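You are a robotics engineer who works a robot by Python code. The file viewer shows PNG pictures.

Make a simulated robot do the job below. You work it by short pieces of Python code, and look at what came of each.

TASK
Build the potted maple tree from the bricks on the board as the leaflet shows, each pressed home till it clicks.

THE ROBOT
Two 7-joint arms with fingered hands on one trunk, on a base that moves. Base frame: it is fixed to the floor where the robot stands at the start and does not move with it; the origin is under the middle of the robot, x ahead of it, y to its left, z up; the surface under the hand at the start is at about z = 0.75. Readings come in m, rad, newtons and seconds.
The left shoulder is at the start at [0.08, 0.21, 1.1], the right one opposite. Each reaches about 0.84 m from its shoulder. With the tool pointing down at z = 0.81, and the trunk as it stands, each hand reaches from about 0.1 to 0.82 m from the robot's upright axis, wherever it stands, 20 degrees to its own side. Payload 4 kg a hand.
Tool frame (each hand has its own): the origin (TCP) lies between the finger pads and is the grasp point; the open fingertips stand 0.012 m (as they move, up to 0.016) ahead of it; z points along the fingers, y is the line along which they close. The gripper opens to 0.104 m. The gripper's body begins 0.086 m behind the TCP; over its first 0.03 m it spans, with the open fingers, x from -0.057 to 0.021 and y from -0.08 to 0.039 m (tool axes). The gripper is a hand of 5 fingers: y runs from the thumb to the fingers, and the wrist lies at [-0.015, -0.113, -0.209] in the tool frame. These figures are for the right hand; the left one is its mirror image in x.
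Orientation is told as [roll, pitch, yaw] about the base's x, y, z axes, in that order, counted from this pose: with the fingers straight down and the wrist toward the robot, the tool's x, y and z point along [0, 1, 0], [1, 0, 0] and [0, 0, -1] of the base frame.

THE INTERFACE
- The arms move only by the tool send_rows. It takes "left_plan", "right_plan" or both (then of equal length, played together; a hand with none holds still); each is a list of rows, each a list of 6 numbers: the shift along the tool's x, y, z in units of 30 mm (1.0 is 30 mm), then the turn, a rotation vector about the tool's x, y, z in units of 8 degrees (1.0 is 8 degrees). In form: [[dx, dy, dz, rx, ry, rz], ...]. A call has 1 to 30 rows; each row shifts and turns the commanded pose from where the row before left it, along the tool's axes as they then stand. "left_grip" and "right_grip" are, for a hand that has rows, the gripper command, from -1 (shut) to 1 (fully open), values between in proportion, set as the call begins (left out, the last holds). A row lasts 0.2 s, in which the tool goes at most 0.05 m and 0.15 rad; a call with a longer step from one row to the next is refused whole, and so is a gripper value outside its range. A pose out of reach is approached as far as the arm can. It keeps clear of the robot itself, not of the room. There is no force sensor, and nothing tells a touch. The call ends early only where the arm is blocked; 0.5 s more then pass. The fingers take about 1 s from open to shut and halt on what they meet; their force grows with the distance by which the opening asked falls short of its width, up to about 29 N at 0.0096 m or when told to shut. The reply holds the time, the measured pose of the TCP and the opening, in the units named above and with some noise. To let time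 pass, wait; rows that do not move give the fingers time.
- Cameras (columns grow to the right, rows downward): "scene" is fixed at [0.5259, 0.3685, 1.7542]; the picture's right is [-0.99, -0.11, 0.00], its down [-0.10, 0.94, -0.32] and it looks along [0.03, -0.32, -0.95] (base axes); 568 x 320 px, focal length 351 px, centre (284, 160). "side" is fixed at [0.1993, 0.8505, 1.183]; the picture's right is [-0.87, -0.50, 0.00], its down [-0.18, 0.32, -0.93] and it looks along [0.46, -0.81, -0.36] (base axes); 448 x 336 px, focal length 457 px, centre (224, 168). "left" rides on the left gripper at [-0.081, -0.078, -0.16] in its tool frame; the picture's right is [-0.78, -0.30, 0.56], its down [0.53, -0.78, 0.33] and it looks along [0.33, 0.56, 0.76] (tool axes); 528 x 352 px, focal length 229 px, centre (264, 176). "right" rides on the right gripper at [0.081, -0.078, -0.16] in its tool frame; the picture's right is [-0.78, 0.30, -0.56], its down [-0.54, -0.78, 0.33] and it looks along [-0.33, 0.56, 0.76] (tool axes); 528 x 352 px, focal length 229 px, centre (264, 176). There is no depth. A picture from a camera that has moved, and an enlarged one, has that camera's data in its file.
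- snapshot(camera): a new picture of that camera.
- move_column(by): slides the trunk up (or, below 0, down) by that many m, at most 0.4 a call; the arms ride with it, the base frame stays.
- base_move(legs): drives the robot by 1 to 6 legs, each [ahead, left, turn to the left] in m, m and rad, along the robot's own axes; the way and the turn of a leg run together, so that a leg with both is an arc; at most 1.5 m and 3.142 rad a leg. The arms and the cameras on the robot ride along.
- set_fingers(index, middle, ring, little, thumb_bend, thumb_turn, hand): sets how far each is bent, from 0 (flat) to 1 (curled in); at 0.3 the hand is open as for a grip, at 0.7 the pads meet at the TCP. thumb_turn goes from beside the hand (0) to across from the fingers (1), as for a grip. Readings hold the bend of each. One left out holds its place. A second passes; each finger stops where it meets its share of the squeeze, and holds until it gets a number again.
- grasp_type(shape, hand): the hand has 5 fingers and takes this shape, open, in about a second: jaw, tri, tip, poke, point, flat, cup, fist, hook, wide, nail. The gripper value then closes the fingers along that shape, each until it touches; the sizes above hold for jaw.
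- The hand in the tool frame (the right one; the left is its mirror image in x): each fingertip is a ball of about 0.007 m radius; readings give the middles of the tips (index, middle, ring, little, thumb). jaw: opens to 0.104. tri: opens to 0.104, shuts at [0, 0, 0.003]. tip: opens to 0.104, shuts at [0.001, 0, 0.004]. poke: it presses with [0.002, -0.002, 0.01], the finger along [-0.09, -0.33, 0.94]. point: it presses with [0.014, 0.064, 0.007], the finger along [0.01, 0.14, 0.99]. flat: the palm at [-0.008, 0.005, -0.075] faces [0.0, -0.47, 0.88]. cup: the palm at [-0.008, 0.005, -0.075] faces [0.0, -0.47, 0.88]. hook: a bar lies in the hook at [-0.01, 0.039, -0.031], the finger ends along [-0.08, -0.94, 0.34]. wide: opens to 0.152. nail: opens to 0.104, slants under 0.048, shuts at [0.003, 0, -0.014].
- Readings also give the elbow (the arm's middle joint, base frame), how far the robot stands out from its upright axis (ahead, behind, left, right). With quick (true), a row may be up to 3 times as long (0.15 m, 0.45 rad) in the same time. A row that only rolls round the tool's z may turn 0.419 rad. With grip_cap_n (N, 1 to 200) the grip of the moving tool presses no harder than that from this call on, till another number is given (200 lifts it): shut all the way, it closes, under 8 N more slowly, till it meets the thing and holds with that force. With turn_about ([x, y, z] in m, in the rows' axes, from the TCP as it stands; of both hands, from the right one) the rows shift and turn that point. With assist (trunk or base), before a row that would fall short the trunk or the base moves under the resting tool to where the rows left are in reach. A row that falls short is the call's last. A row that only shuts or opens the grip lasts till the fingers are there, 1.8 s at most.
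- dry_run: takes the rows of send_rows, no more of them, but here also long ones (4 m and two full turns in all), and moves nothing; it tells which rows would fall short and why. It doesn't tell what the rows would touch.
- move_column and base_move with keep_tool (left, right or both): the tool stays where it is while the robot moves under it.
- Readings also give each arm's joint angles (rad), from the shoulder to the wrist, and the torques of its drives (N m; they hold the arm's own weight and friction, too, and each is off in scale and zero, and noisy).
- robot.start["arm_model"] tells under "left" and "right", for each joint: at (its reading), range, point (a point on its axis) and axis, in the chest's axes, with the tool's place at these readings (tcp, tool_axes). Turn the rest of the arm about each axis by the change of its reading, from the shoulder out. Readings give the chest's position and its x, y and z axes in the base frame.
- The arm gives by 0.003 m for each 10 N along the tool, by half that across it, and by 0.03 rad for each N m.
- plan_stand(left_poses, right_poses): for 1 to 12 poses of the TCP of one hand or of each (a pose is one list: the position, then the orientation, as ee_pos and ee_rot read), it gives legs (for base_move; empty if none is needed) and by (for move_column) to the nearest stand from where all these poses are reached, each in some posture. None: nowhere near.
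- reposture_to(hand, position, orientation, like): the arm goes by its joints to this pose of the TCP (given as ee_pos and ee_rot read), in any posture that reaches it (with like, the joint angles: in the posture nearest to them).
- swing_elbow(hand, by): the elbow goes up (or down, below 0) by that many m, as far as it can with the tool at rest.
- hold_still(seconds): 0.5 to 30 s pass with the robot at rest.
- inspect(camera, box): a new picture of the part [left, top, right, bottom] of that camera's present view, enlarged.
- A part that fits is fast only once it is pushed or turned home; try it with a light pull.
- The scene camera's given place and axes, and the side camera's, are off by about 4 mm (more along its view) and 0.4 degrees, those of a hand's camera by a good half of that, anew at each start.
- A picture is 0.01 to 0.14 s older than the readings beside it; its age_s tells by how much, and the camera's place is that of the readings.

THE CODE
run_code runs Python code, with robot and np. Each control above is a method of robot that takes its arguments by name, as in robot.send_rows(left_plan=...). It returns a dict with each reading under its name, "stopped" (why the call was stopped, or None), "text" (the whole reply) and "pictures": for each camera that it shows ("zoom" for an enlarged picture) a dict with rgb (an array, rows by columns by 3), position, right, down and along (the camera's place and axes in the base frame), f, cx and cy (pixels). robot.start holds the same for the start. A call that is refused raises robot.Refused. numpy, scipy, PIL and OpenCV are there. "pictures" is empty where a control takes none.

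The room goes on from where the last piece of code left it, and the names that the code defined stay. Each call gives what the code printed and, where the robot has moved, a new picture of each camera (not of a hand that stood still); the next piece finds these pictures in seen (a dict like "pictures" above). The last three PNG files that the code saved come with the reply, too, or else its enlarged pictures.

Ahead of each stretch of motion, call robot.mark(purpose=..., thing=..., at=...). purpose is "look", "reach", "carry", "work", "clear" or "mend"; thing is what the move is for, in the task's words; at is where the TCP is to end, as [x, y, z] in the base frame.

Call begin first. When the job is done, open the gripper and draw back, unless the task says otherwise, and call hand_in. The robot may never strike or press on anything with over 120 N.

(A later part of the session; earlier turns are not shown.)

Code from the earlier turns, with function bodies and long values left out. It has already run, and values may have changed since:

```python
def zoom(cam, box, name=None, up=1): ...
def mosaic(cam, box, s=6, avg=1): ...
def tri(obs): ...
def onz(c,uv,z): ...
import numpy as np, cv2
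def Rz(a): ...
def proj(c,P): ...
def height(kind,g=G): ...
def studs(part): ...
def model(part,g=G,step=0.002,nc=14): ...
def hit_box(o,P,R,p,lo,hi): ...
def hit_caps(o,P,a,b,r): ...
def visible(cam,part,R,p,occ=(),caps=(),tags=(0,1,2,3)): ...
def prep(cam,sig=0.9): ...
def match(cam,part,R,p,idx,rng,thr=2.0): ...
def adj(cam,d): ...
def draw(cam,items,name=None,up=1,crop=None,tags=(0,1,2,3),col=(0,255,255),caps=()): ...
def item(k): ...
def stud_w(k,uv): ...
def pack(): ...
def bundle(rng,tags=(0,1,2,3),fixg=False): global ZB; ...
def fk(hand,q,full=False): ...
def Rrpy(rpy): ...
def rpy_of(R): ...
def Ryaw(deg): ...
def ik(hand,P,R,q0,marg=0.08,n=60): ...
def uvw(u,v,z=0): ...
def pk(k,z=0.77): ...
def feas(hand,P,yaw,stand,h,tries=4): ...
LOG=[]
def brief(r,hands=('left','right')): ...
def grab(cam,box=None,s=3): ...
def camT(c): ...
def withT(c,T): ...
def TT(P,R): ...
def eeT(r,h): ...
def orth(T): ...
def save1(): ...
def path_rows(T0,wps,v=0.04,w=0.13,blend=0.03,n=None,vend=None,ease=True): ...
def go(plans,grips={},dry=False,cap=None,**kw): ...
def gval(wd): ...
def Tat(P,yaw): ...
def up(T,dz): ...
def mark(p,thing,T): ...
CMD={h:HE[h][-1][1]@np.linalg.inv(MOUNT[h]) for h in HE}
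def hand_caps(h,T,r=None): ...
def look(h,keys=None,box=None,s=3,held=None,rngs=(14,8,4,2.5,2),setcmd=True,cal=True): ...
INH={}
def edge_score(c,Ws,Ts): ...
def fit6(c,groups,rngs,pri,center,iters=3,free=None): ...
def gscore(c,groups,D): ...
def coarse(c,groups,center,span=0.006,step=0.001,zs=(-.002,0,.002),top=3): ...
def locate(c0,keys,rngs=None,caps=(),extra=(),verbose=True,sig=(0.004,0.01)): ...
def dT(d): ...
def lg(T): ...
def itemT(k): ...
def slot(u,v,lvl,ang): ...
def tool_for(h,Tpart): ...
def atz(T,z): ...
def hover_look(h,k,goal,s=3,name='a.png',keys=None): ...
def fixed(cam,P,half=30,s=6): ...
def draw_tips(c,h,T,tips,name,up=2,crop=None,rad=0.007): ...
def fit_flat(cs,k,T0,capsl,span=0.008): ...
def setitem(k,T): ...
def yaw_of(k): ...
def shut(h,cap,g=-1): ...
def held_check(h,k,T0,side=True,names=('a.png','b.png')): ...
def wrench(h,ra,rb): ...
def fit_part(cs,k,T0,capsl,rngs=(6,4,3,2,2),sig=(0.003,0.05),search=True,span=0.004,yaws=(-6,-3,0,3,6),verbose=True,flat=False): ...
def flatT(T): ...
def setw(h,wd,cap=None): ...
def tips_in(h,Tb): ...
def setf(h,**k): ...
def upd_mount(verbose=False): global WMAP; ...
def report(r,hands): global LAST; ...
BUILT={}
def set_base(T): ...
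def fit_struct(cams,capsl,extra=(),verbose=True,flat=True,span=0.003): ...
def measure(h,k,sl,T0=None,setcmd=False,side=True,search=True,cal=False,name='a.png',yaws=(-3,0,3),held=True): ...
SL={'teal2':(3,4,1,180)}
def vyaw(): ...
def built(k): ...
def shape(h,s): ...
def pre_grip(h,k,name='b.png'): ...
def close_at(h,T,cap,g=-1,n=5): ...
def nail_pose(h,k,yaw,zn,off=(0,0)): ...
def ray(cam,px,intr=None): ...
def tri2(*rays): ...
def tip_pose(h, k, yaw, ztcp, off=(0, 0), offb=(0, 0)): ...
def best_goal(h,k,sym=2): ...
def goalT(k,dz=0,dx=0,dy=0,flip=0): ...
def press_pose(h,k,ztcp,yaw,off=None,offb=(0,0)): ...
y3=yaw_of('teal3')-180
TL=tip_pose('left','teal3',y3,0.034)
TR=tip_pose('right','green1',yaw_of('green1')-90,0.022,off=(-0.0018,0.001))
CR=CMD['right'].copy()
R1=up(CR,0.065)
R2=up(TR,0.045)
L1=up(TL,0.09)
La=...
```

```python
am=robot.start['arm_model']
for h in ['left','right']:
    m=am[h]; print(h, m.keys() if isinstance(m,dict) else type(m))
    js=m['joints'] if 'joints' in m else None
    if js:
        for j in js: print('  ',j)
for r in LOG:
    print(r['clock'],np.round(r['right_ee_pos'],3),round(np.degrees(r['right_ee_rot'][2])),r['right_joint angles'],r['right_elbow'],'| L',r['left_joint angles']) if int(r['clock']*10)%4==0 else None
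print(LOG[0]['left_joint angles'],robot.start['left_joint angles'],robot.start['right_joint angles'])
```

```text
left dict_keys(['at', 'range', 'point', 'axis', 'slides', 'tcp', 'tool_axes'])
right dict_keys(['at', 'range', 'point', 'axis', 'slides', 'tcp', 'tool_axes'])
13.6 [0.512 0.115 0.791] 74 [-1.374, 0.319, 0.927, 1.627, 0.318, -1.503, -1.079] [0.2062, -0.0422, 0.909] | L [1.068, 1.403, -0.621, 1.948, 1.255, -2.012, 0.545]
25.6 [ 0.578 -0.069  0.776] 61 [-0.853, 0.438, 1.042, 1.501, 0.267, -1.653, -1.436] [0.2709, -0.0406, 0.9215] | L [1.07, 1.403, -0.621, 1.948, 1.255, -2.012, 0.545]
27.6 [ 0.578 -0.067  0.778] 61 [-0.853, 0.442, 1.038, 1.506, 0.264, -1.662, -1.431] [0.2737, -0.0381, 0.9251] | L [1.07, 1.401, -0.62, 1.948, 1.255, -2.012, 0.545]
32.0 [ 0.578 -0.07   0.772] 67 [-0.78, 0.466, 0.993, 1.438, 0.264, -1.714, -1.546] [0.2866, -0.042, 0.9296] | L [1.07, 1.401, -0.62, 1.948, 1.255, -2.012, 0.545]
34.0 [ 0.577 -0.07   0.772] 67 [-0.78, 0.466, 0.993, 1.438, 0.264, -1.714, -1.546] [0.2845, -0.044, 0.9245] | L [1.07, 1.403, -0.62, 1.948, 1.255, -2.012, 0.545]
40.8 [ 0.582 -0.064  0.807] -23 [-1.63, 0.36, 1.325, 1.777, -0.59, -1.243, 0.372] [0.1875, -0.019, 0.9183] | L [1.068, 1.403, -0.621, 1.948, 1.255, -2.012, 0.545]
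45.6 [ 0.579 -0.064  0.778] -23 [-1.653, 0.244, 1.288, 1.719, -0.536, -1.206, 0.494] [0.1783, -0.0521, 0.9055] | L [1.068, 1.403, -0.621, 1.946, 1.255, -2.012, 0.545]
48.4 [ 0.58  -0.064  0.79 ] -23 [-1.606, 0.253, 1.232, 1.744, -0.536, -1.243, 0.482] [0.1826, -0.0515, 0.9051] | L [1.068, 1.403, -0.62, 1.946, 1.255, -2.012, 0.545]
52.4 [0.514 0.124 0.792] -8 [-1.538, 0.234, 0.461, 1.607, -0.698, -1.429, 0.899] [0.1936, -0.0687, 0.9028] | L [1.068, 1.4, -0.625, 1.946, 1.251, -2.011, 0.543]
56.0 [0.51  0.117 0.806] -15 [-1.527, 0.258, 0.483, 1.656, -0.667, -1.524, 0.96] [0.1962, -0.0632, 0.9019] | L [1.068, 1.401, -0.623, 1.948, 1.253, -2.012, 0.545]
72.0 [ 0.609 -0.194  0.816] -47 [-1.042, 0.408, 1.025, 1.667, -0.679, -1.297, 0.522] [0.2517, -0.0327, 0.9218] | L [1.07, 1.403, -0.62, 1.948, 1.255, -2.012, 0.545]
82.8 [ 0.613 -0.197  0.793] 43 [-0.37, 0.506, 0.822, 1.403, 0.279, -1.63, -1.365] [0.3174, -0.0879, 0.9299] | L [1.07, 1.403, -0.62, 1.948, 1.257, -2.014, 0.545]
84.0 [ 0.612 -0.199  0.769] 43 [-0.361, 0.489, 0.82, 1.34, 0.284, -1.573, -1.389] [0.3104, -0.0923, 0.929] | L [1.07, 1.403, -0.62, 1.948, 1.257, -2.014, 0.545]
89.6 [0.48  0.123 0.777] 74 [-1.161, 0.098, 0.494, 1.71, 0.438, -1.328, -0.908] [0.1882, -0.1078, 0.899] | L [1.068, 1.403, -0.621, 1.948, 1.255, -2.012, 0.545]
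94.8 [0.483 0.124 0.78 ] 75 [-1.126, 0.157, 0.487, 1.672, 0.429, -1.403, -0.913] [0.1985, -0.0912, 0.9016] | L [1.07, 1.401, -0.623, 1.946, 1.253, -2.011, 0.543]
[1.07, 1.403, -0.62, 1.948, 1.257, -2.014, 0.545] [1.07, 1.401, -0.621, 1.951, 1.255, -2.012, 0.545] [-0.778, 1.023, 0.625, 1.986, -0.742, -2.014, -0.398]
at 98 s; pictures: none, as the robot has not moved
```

```python
for h in ['left','right']:
    m=am[h]; print(h); print(np.array(m['range'])); print(np.array(m['point'])); print(np.array(m['axis']))
rr=LOG[-1]
CP=np.array(rr['chest position']); CA=np.array(rr['chest axes']).T
def to_chest(T):
    P=T[:3,3]+np.array([-0.0028,0.001,0.0035])
    return CA.T@(P-CP), CA.T@T[:3,:3]
q=np.array(rr['left_joint angles']); o=fk('left',q); print(o); print(to_chest(CMD['left']))
P,R=to_chest(TL)
o=ik('left',P,R,np.array([1.3,0.3,-0.8,1.65,0.6,-1.4,-0.7])); print(o)
```

```text
left
[[-1.8675  1.8675]
 [-1.1519  2.1642]
 [-2.5656  2.5656]
 [ 0.0349  2.5656]
 [-2.8623  2.8623]
 [-2.0071  2.0071]
 [-3.002   3.002 ]]
[[ 0.0773  0.2085  0.0705]
 [ 0.0774  0.2086  0.0005]
 [ 0.12    0.2864 -0.0145]
 [ 0.2079  0.4712 -0.0656]
 [ 0.2292  0.4113  0.009 ]
 [ 0.302   0.3155  0.1737]
 [ 0.3443  0.3156  0.118 ]]
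[[-0.0023 -0.0013  1.    ]
 [ 0.8774 -0.4798  0.0014]
 [-0.4733 -0.8649  0.167 ]
 [ 0.6679 -0.476  -0.5722]
 [-0.3571  0.4696 -0.8075]
 [-0.4126 -0.8548 -0.3147]
 [-0.6046 -0.0013  0.7965]]
right
[[-1.8675  1.8675]
 [-1.1519  2.1642]
 [-2.5656  2.5656]
 [ 0.0349  2.5656]
 [-2.8623  2.8623]
 [-2.0071  2.0071]
 [-3.002   3.002 ]]
[[ 0.0773 -0.2115  0.07  ]
 [ 0.0774 -0.2114  0.    ]
 [ 0.1323 -0.1575 -0.0467]
 [ 0.246  -0.0291 -0.1696]
 [ 0.2679 -0.073  -0.0847]
 [ 0.3504 -0.1449  0.0875]
 [ 0.3927 -0.1448  0.0317]]
[[ 0.0023  0.0013 -1.    ]
 [ 0.7018 -0.7123  0.0007]
 [ 0.6091  0.5996 -0.5192]
 [ 0.3529 -0.7911 -0.4996]
 [ 0.4045 -0.3525  0.8439]
 [-0.3092 -0.9211 -0.2365]
 [ 0.6045  0.0016 -0.7966]]
(array([ 0.4173,  0.3005, -0.0353]), array([[ 0.0014,  1.    ,  0.0018],
       [ 1.    , -0.0014,  0.0009],
       [ 0.0009,  0.0018, -1.    ]]))
(array([ 0.4199,  0.3021, -0.0377]), array([[ 0.0006,  1.    , -0.0003],
       [ 0.9999, -0.0006, -0.0028],
       [-0.0029, -0.0004, -1.    ]]))
(array([ 1.3193, -0.9514, -0.4067,  2.2826,  0.2807, -1.1009, -1.2351]), np.float64(5.606101353953256e-05))
at 98 s; pictures: none, as the robot has not moved
```

```python
for yy,yp in [(y3,vyaw()),(y3+180,vyaw()+180)]:
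    T3=tip_pose('right','teal3',yy,0.034); Tp=press_pose('right','teal3',0.008,yp,off=(0,0))
    print(yy); 
    try: go({'right':[R1,up(T3,0.03),T3,up(T3,-0.024)]},dry=True)
    except Exception as e: print(e)
    try: go({'right':[R1,up(T3,0.03),T3,up(Tp,0.05),Tp]},dry=True,v=0.045,w=0.14)
    except Exception as e: print(e)
```

```text
-15.279753327510235
17 rows; every row is in reach
right fingertips at the last pose, as now bent (base frame): [[0.477, 0.237, 0.784], [0.468, 0.226, 0.82], [0.46, 0.21, 0.828], [0.456, 0.199, 0.834], [0.471, 0.232, 0.786]]
20 rows; every row is in reach
right fingertips at the last pose, as now bent (base frame): [[0.484, 0.073, 0.789], [0.474, 0.062, 0.825], [0.467, 0.047, 0.833], [0.463, 0.035, 0.839], [0.477, 0.069, 0.791]]
164.72024667248976
17 rows; every row is in reach
right fingertips at the last pose, as now bent (base frame): [[0.471, 0.228, 0.784], [0.48, 0.239, 0.82], [0.488, 0.255, 0.828], [0.492, 0.266, 0.834], [0.478, 0.233, 0.786]]
20 rows; every row is in reach
right fingertips at the last pose, as now bent (base frame): [[0.477, 0.065, 0.789], [0.486, 0.076, 0.825], [0.494, 0.092, 0.833], [0.498, 0.103, 0.839], [0.484, 0.069, 0.791]]
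at 98 s; pictures: scene, side
```

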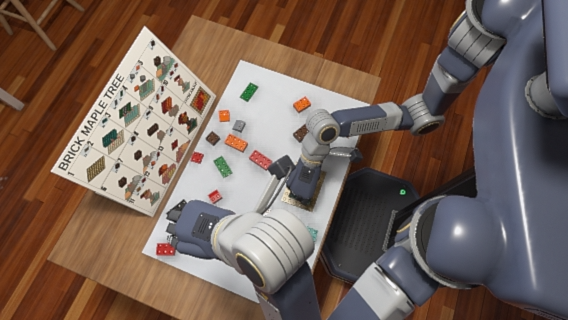

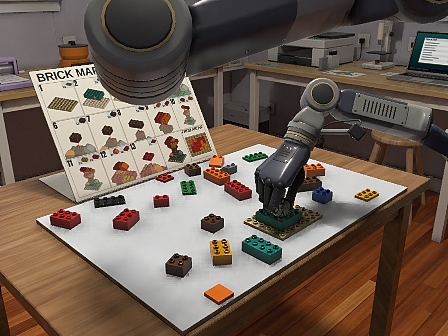

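```python
T3=tip_pose('right','teal3',y3,0.033)
mark('reach','teal brick',up(T3,-0.023))
C=CMD['right'].copy()
r=go({'right':[up(C,0.022)]},v=0.012,ease=False)
W1=up(C,0.06); W2=up(T3,0.03)
r=go({'right':[W1,W2,T3]},grips={'right':gval(0.070)},cap=4)
pre_grip('right','teal3')
Tm=measure('right','teal1',SL['teal1'],T0=goalT('teal1',0.0),setcmd=False,held=False)
```

```text
right t 98.7 stopped None pos [0.4852 0.1207 0.7861] err mm [-1.2  1.5  0.4] rot err [-0.2 -0.2 -0.1] w 0.0 chest z 1.1987 elbow [0.2, -0.0876, 0.901]
right t 102.4 stopped None pos [0.4759 0.2321 0.7896] err mm [-1.3  1.6  0.3] rot err [-0.2 -0.3 -0.3] w 0.0705 chest z 1.1989 elbow [0.2091, -0.0029, 0.9223]
locate n 1297 med 0.24 score 23.3 shift mm [ 1.1 -0.1 -0.3] poor {}
 tool by vision [0.4759 0.2305 0.7894] [ -0.06  -0.43 -15.54] vs cmd mm [-1.41  0.01  0.11] [-0.17 -0.4  -0.26]
 part teal3 n 430 med 0.22 score 22.1 vs guess mm [-0.03 -0.    0.  ] deg [ 0.   -0.    0.09] sd/px [0.03 0.03 0.  ]
 part in hand mm [ 0.4  1.1 33.1]
 tips in part frame mm [[-40.5, 0.6, 30.6], [5.8, 8.5, 80.1], [44.1, 0.2, 31.4]]
locate n 1510 med 0.24 score 23.1 shift mm [ 1.1  0.1 -0.1] poor {}
 tool by vision [0.4759 0.2305 0.7894] [ -0.06  -0.43 -15.54] vs cmd mm [-0.02 -0.    0.  ] [ 0. -0. -0.]
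 base n 430 med 0.16 score 12.2 moved mm [-0.83 -1.13 -0.  ] deg [ 0.   -0.    0.23]
 part teal1 n 46 med 0.12 score 20.8 vs guess mm [-1.01 -1.14 -0.11] deg [-0.34  0.83 -0.13] sd/px [0.91 2.31 1.29]
 => part in goal frame mm [ 0.02  0.11 -0.11] deg [ 0.72  0.54 -0.36] in hand [-108.6   33.9   27.2]
at 102 s; pictures: scene, right, side, a.png
```

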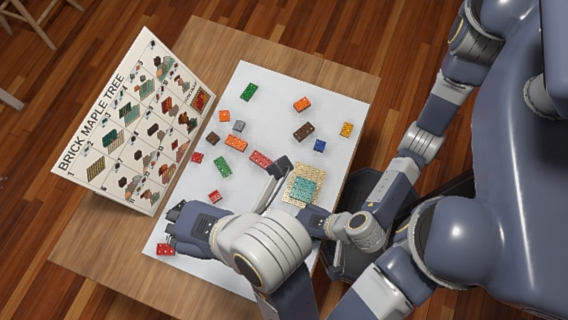

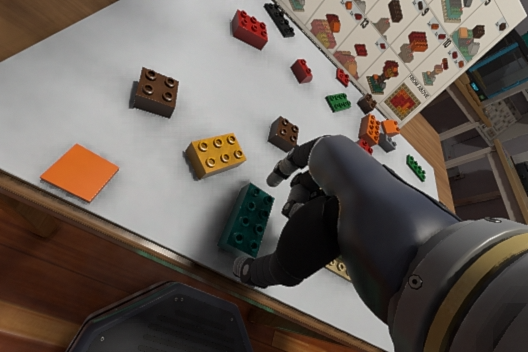

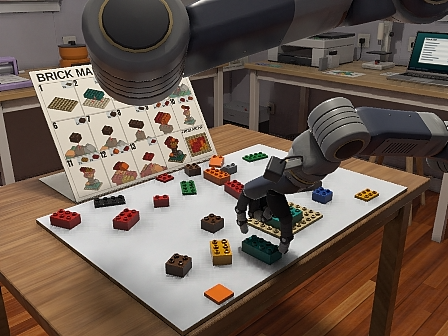

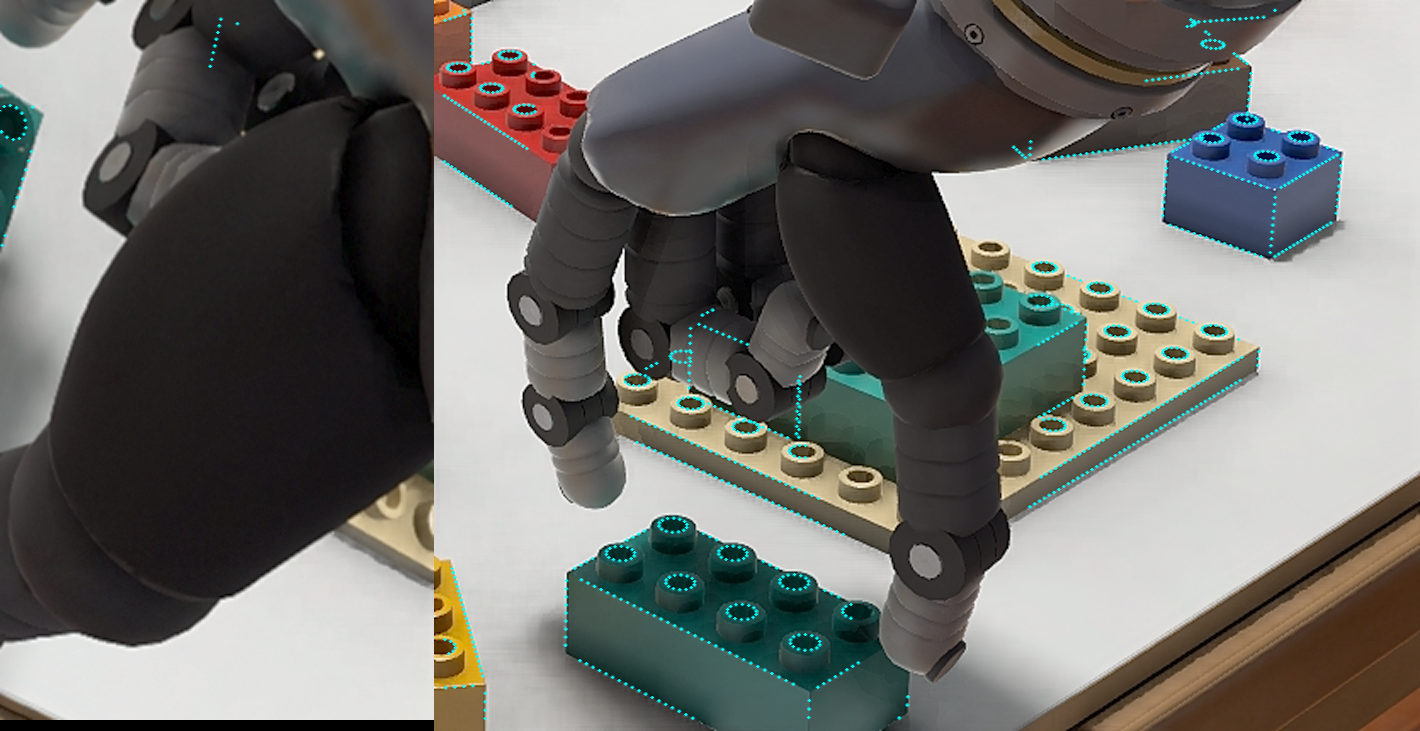

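```python
Tb=itemT('teal3')
Tg=tip_pose('right','teal3',yaw_of('teal3')-180,0.0115,off=(0.0,0.0003))
r0=go({'right':[Tg]},v=0.01)
r1=shut('right',4)
held_check('right','teal3',up(Tb,0.005))
tips_in('right',CMD['right']@INH['right'])
```

```text
right t 103.7 stopped None pos [0.4789 0.2312 0.7694] err mm [1.4 0.8 1.6] rot err [-0.2  0.2  0.2] w 0.0705 chest z 1.1989 elbow [0.2084, -0.0058, 0.9241]
right t 104.6 stopped None pos [0.4778 0.2318 0.7706] err mm [0.3 1.4 2.8] rot err [-0.2  0.2  0.2] w 0.0495 chest z 1.1989 elbow [0.2065, -0.0055, 0.9208]
[[0.0013, 0.0313, -0.0127], [-0.0082, -0.0041, -0.047], [0.0012, -0.0337, -0.0127]] [0.59, 0.93, 0.95, 0.96, 0.38, 1.0]
locate n 1084 med 0.23 score 23.4 shift mm [1.7 0.8 0.7] poor {}
 tool by vision [0.4775 0.2306 0.7698] [ -0.22   0.05 -14.92] vs cmd mm [-0.03  0.15  2.03] [-0.2   0.11  0.27]
 part teal3 n 329 med 0.19 score 20.9 vs guess mm [ 1.24 -0.52 -4.81] deg [0.23 0.15 0.71] sd/px [0.05 0.07 0.07]
 in hand mm [-0.27  1.11 13.34]  part z-ZB 0.19 tilt [ 0.15 -0.23]
 tips in part frame mm [[-30.1, -1.9, 28.1], [5.4, 7.1, 62.4], [34.9, -2.0, 28.0]]
at 105 s; pictures: scene, right, side, a.png, b.png
```

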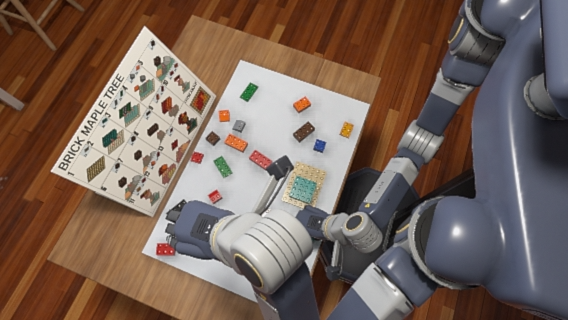

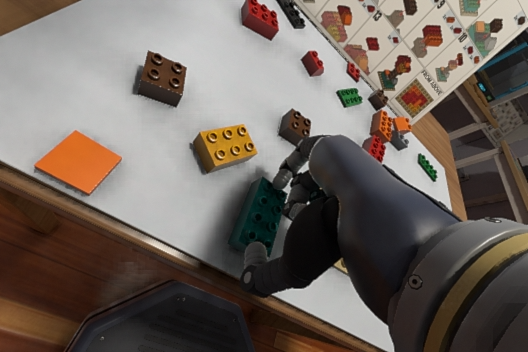

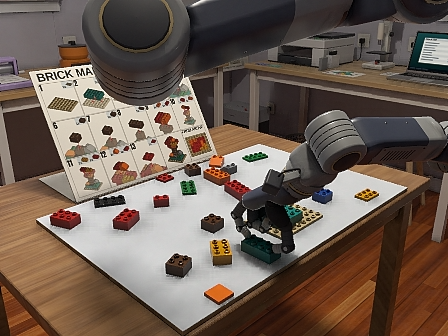

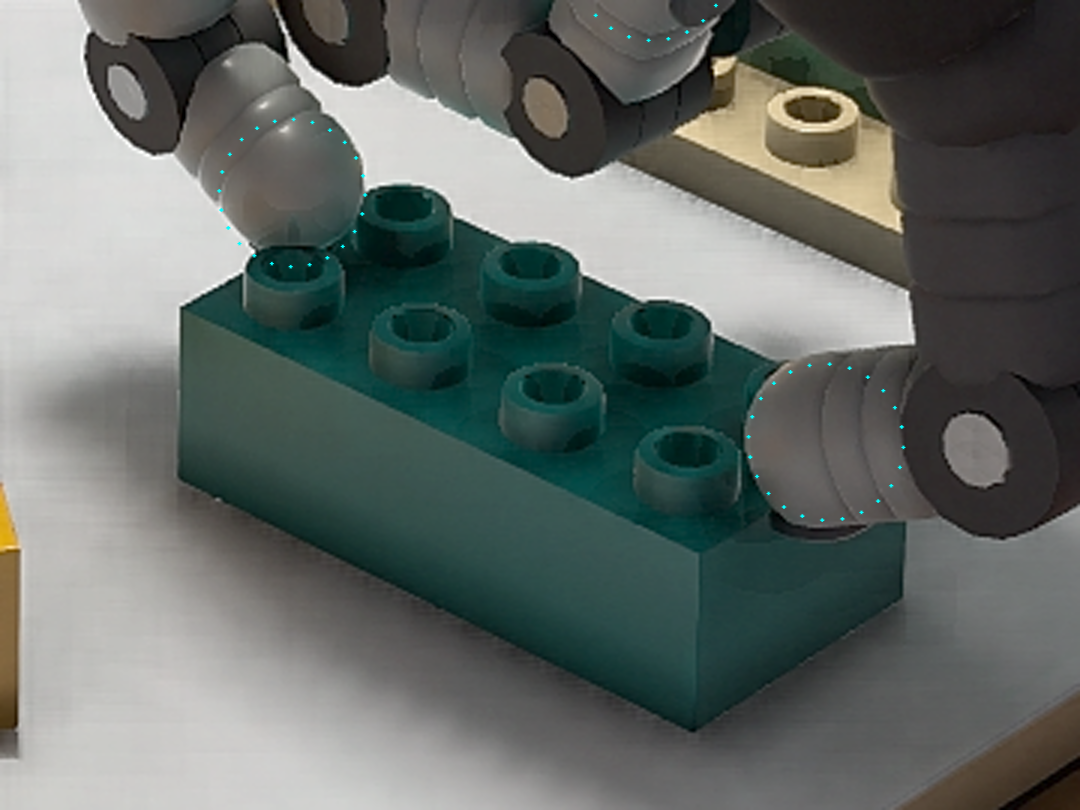

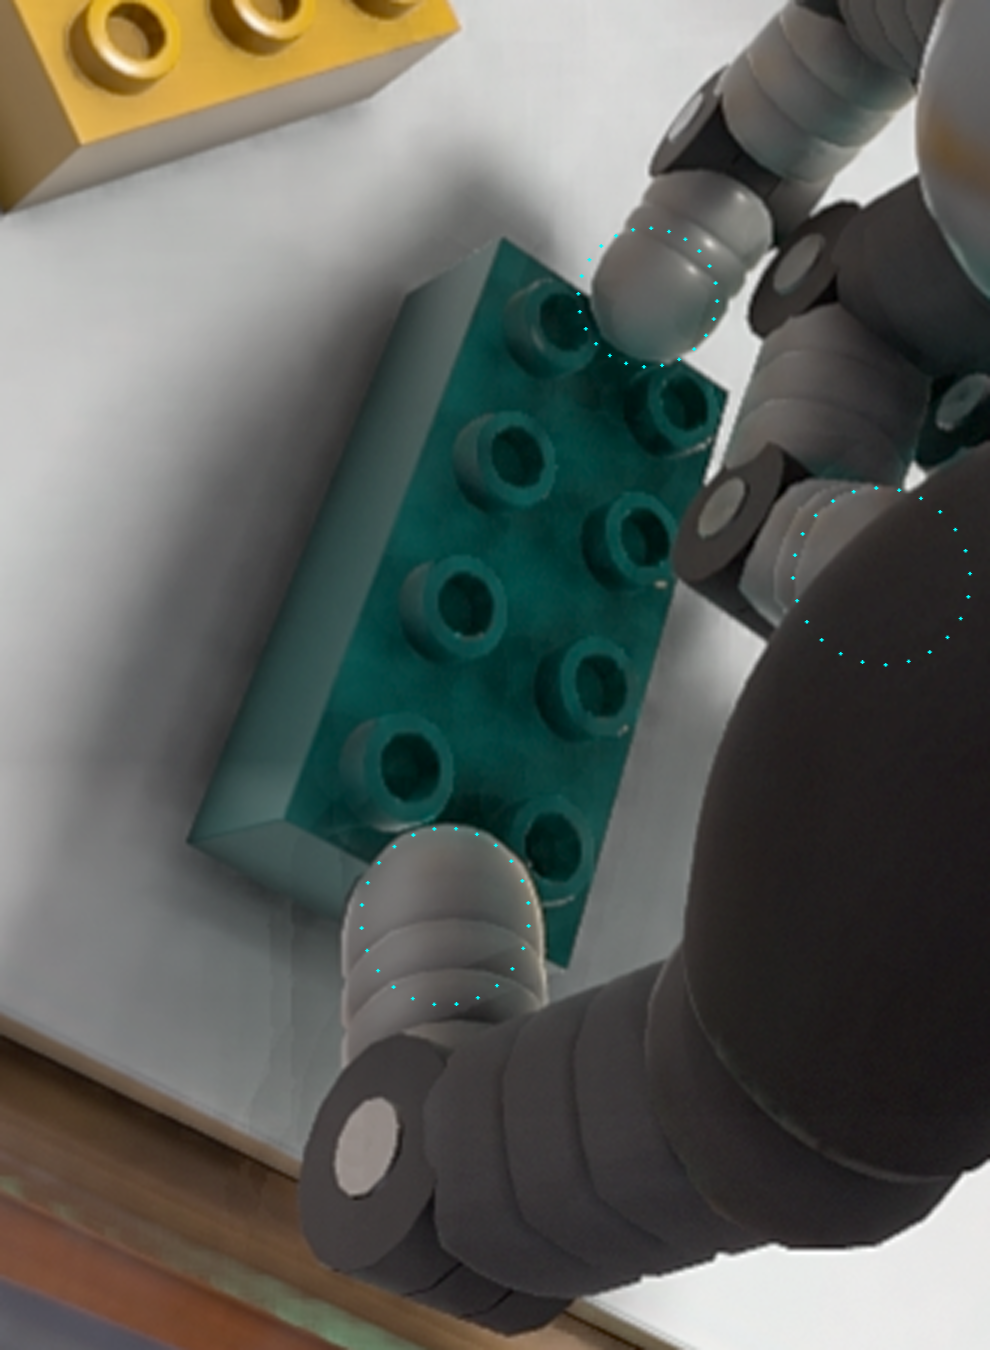

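```python
setitem('teal3',flatT(CMD['right']@INH['right']))
Tb=itemT('teal3')
Tg=tip_pose('right','teal3',yaw_of('teal3')-180,0.0088,off=(0.0,0.0003))
mark('mend','teal brick',Tg)
C=CMD['right'].copy()
r=go({'right':[C]},grips={'right':gval(0.069)},cap=6,n=2)
r0=go({'right':[Tg]},v=0.004)
print(r0['right_fingertips'][0],r0['right_fingertips'][4])
r1=setw('right',0.059,6)
held_check('right','teal3',up(Tb,0.005))
tips_in('right',CMD['right']@INH['right'])
```

```text
right t 105.8 stopped None pos [0.4778 0.2317 0.7694] err mm [0.3 1.3 1.6] rot err [-0.2  0.2  0.2] w 0.0691 chest z 1.1989 elbow [0.2058, -0.0071, 0.9241]
right t 106.5 stopped None pos [0.4792 0.2302 0.7658] err mm [0.4 0.4 0.7] rot err [-0.2  0.2 -0.2] w 0.0691 chest z 1.1989 elbow [0.2068, -0.0051, 0.9209]
[0.0004, 0.0417, 0.0017] [-0.0002, -0.0422, 0.0018]
right t 107.8 stopped None pos [0.4788 0.2303 0.7669] err mm [-0.   0.5  1.8] rot err [-0.3  0.1  0.4] w 0.0598 chest z 1.199 elbow [0.2066, -0.0057, 0.9218]
[[0.0003, 0.0353, -0.0059], [-0.0079, -0.0034, -0.0547], [-0.0001, -0.0365, -0.0055]] [0.53, 0.97, 0.99, 1.0, 0.38, 1.0] [-0.33, 10.8, -0.47, 4.04, -0.24, -0.21, -0.04]
locate n 1081 med 0.22 score 23.4 shift mm [0.4 0.5 1.1] poor {}
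 tool by vision [0.4797 0.23   0.7673] [ -0.16   0.03 -14.45] vs cmd mm [0.9  0.24 2.23] [-0.15  0.07  0.3 ]
 part teal3 n 332 med 0.2 score 21.6 vs guess mm [ 0.08 -0.1  -4.93] deg [ 0.24 -0.04  0.66] sd/px [0.05 0.07 0.07]
 in hand mm [-0.51 -1.01 10.96]  part z-ZB 0.07 tilt [-0.04 -0.24]
 tips in part frame mm [[-37.1, -1.4, 19.1], [1.5, 6.3, 68.0], [34.7, -1.0, 18.7]]
at 108 s; pictures: scene, right, side, a.png, b.png
```

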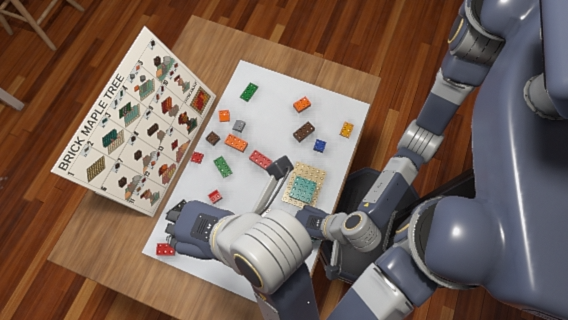

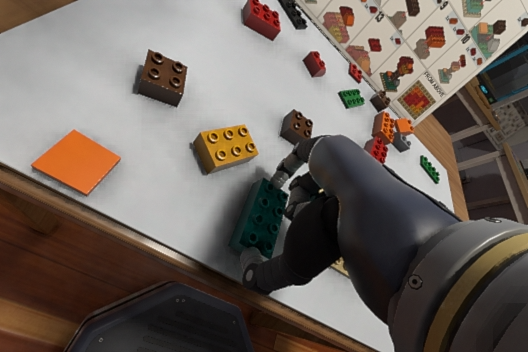

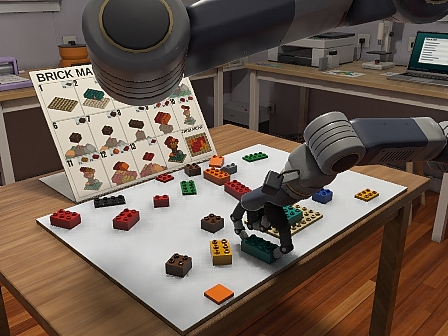

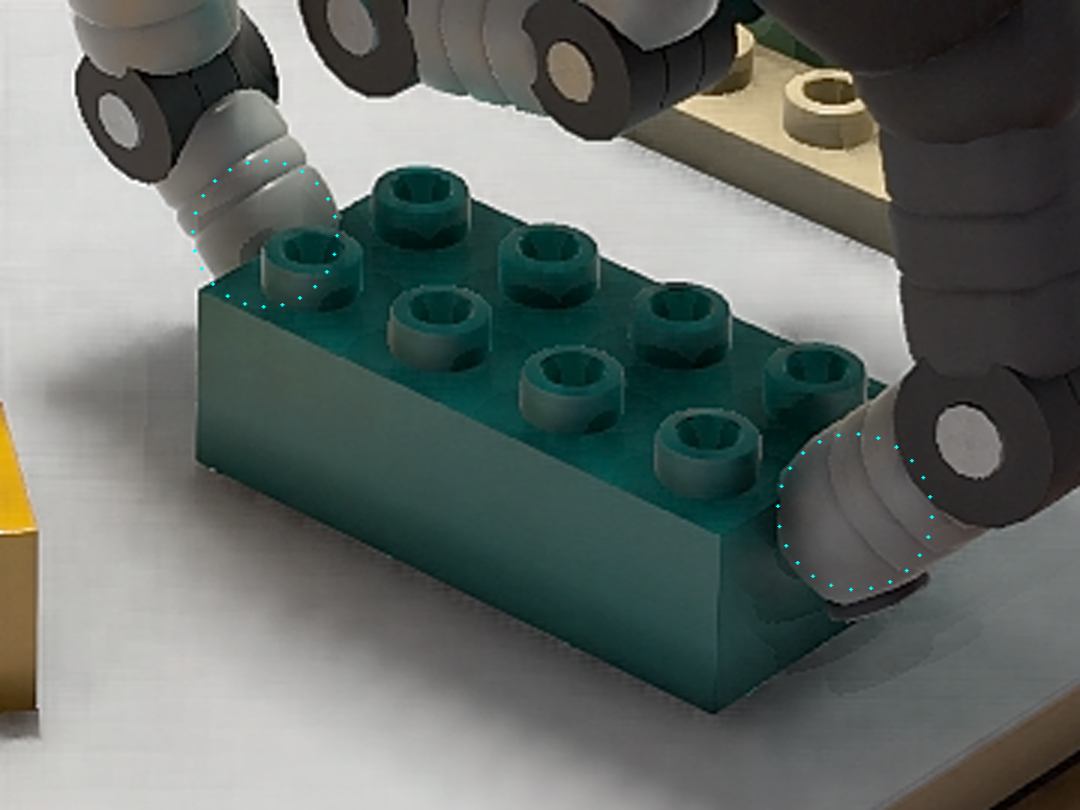

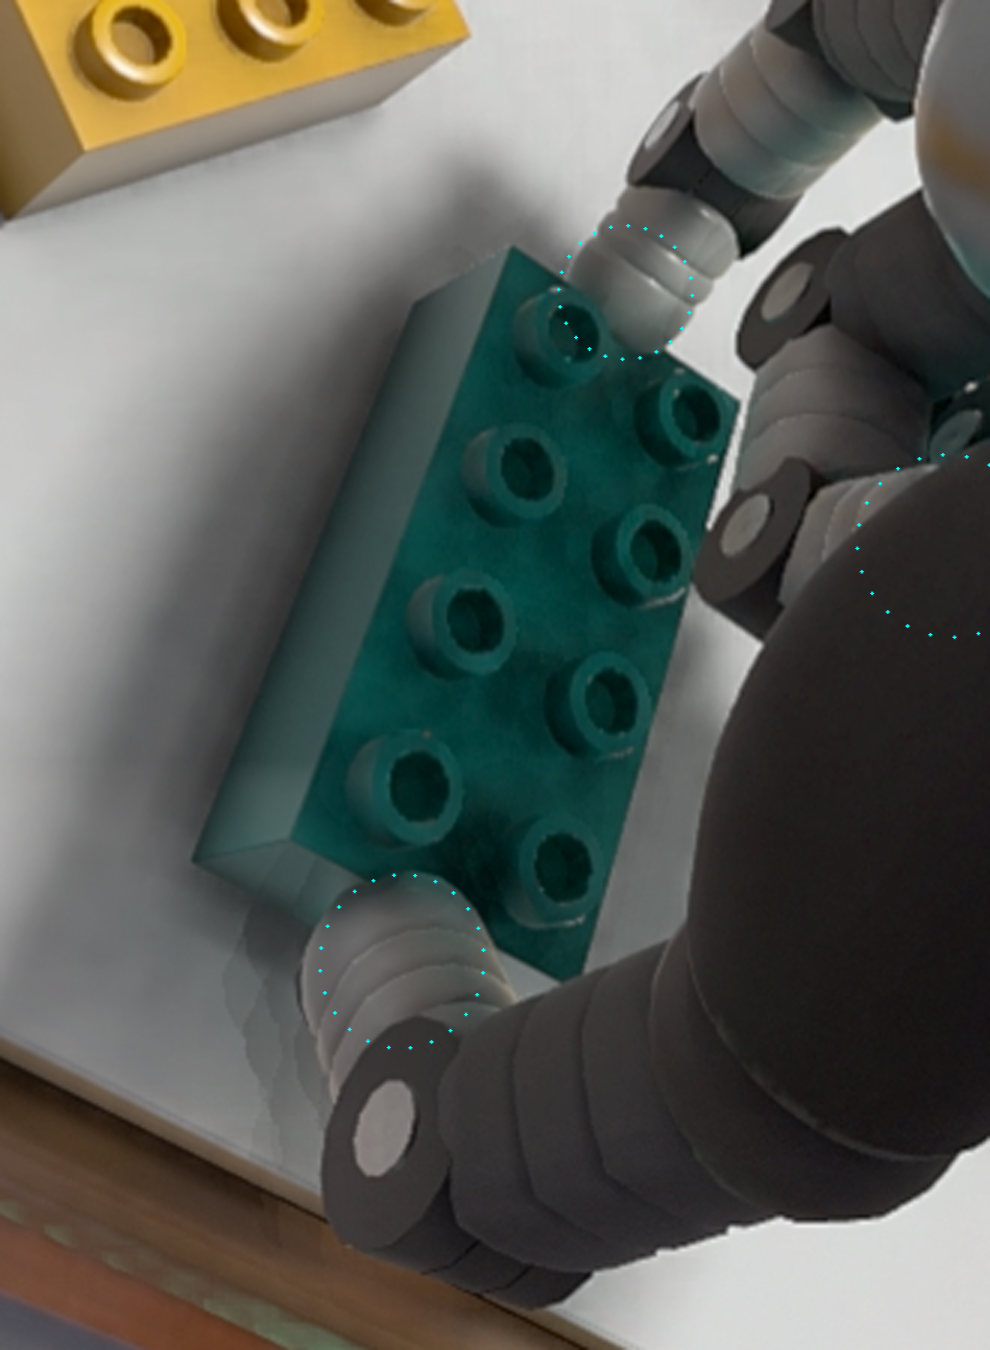

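```python
print(wrench('right',r0,r1))
Tg2=up(CMD['right'],-0.006)
r2=go({'right':[Tg2]},v=0.004)
print(r2['right_gripper_width'],r2['right_fingertips'][0],r2['right_fingertips'][4],wrench('right',r0,r2))
held_check('right','teal3',Tb)
r3=shut('right',4)
held_check('right','teal3',up(Tb,0.003))
tips_in('right',CMD['right']@INH['right'])
```

```text
(array([ 1.2172,  1.2493, -1.5908]), array([ 0.27, -0.01, -0.39, -0.1 ,  0.  , -0.06,  0.09]))
right t 108.7 stopped None pos [0.4793 0.231  0.7612] err mm [0.5 1.2 2.1] rot err [-0.3  0.3  0.4] w 0.0598 chest z 1.199 elbow [0.2109, -0.0064, 0.921]
0.0598 [0.0001, 0.0367, -0.006] [0.0002, -0.0378, -0.0046] (array([ 0.9999,  0.8834, -1.925 ]), array([ 0.36, -0.02, -0.39, -0.05,  0.02, -0.05,  0.07]))
locate n 1018 med 0.22 score 23.4 shift mm [ 0.7 -0.4  0.3] poor {}
 tool by vision [0.4801 0.2296 0.76  ] [ -0.26   0.06 -14.41] vs cmd mm [ 1.27 -0.13  0.9 ] [-0.24  0.13  0.34]
 part teal3 n 315 med 0.21 score 19.1 vs guess mm [ 0.44 -0.32  0.08] deg [0.24 0.   0.81] sd/px [0.06 0.07 0.08]
 in hand mm [-0.38 -1.05  3.63]  part z-ZB 0.08 tilt [ 0.   -0.24]
right t 109.4 stopped None pos [0.4812 0.2314 0.7583] err mm [ 2.4  1.6 -0.8] rot err [-0.3  0.3  0.4] w 0.0498 chest z 1.1988 elbow [0.2109, -0.0064, 0.921]
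[[0.0, 0.035, -0.0129], [-0.0082, -0.0028, -0.047], [0.0012, -0.0353, -0.0125]] [0.55, 0.93, 0.95, 0.96, 0.38, 1.0]
locate n 1010 med 0.22 score 23.4 shift mm [0.6 0.6 0.5] poor {}
 tool by vision [0.4797 0.2294 0.7583] [ -0.34   0.14 -14.41] vs cmd mm [ 0.87 -0.38 -0.81] [-0.3   0.22  0.34]
 part teal3 n 278 med 0.22 score 15.0 vs guess mm [ 0.65 -0.68 -1.61] deg [1.46 1.23 0.32] sd/px [0.07 0.09 0.09]
 in hand mm [-0.33 -0.44  0.61]  part z-ZB 1.39 tilt [ 1.24 -1.46]
 tips in part frame mm [[-36.1, -0.8, 13.5], [2.4, 6.6, 47.0], [34.2, -1.5, 11.5]]
at 109 s; pictures: scene, right, side, a.png, b.png
```

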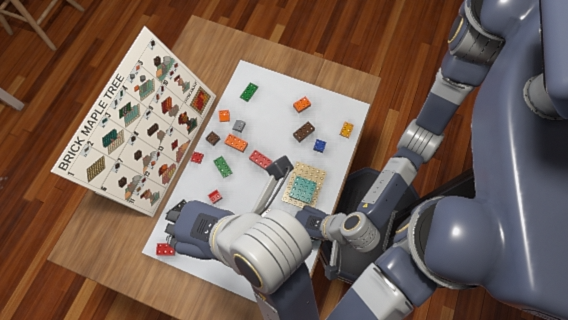

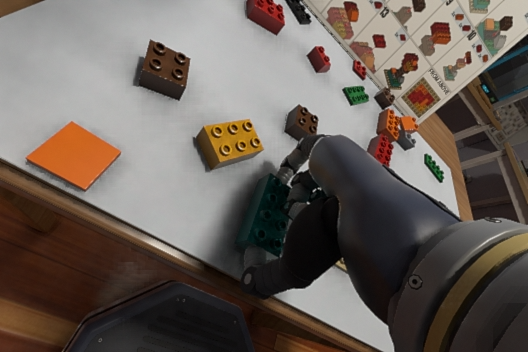

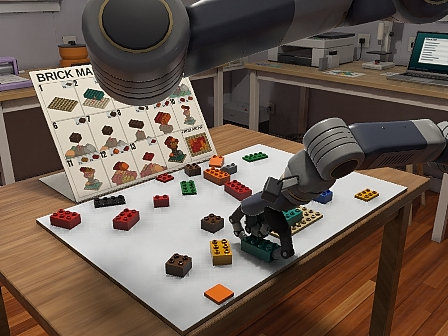

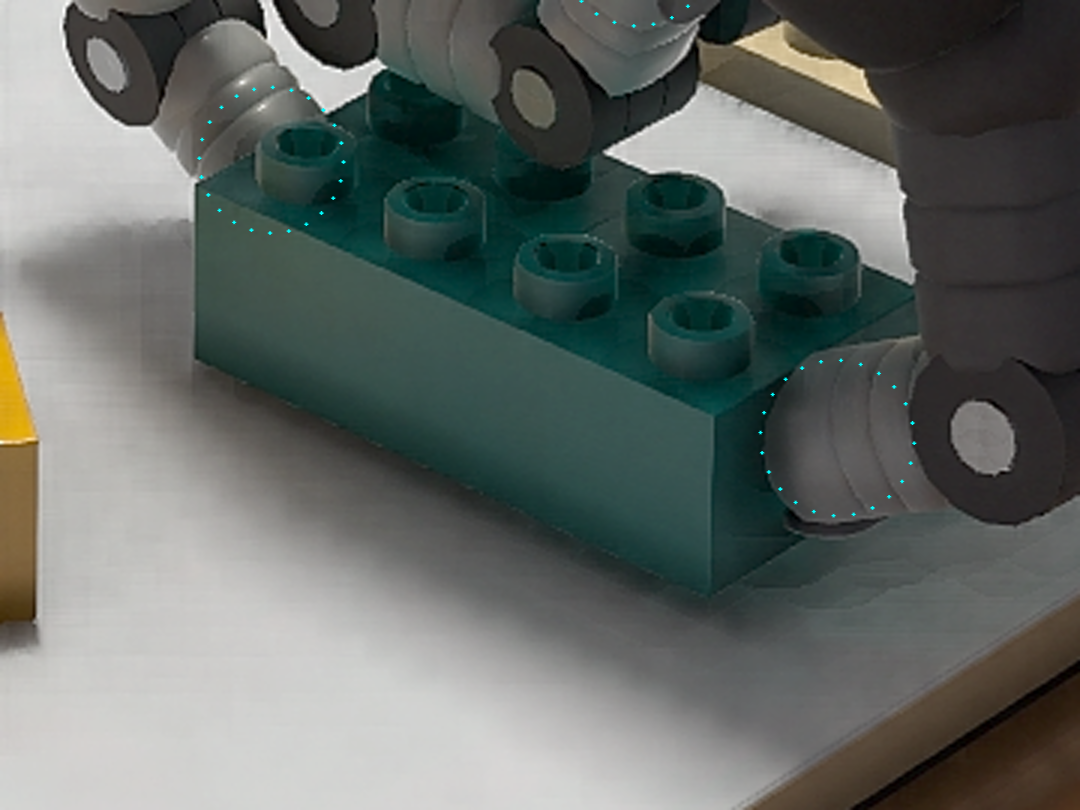

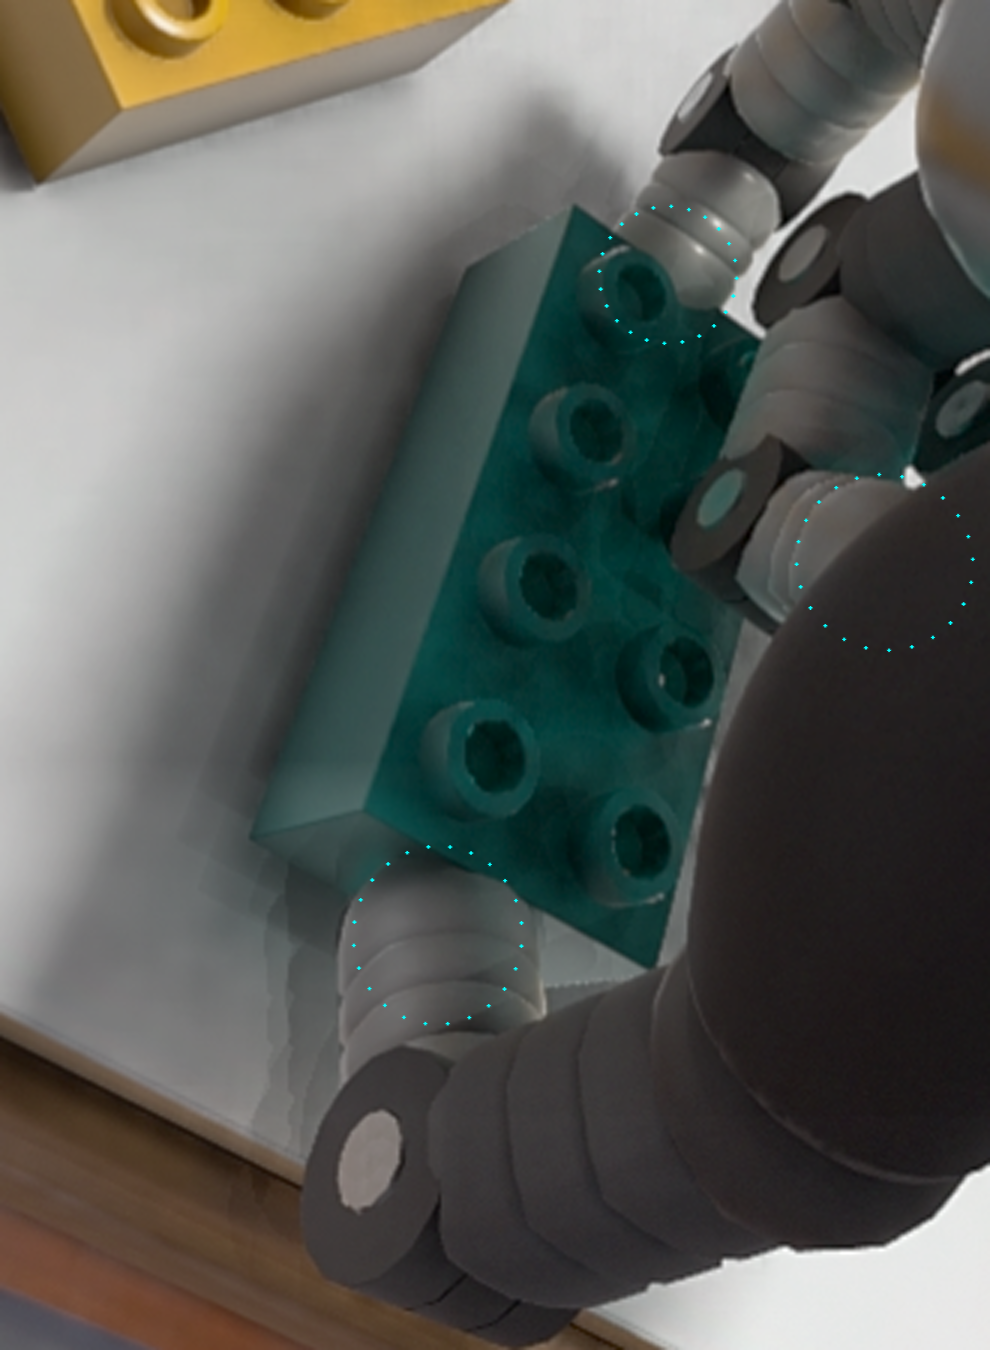

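```python
C=CMD['right'].copy()
mark('carry','teal brick',up(C,0.02))
r=go({'right':[up(C,0.02)]},v=0.008)
print(r['right_gripper_width'])
held_check('right','teal3',CMD['right']@INH['right'])
tips_in('right',CMD['right']@INH['right'])
```

```text
right t 110.7 stopped None pos [0.4802 0.2306 0.7798] err mm [1.4 0.8 0.7] rot err [-0.2  0.2  0.3] w 0.0525 chest z 1.1989 elbow [0.21, -0.0041, 0.9224]
0.0525
locate n 1161 med 0.22 score 23.3 shift mm [ 0.6  1.1 -0.1] poor {}
 tool by vision [0.48   0.2296 0.779 ] [ -0.24   0.09 -14.41] vs cmd mm [ 1.18 -0.22 -0.05] [-0.2   0.15  0.34]
 part teal3 n 288 med 0.23 score 20.1 vs guess mm [-0.22 -0.36 -2.35] deg [-1.24 -1.04 -0.64] sd/px [0.06 0.08 0.07]
 in hand mm [-0.8  -1.77  2.91]  part z-ZB 19.84 tilt [-0.04 -0.52]
 tips in part frame mm [[-36.0, -3.1, 15.2], [-0.8, 6.0, 57.0], [32.6, -1.1, 12.7]]
at 111 s; pictures: scene, right, side, a.png, b.png
```

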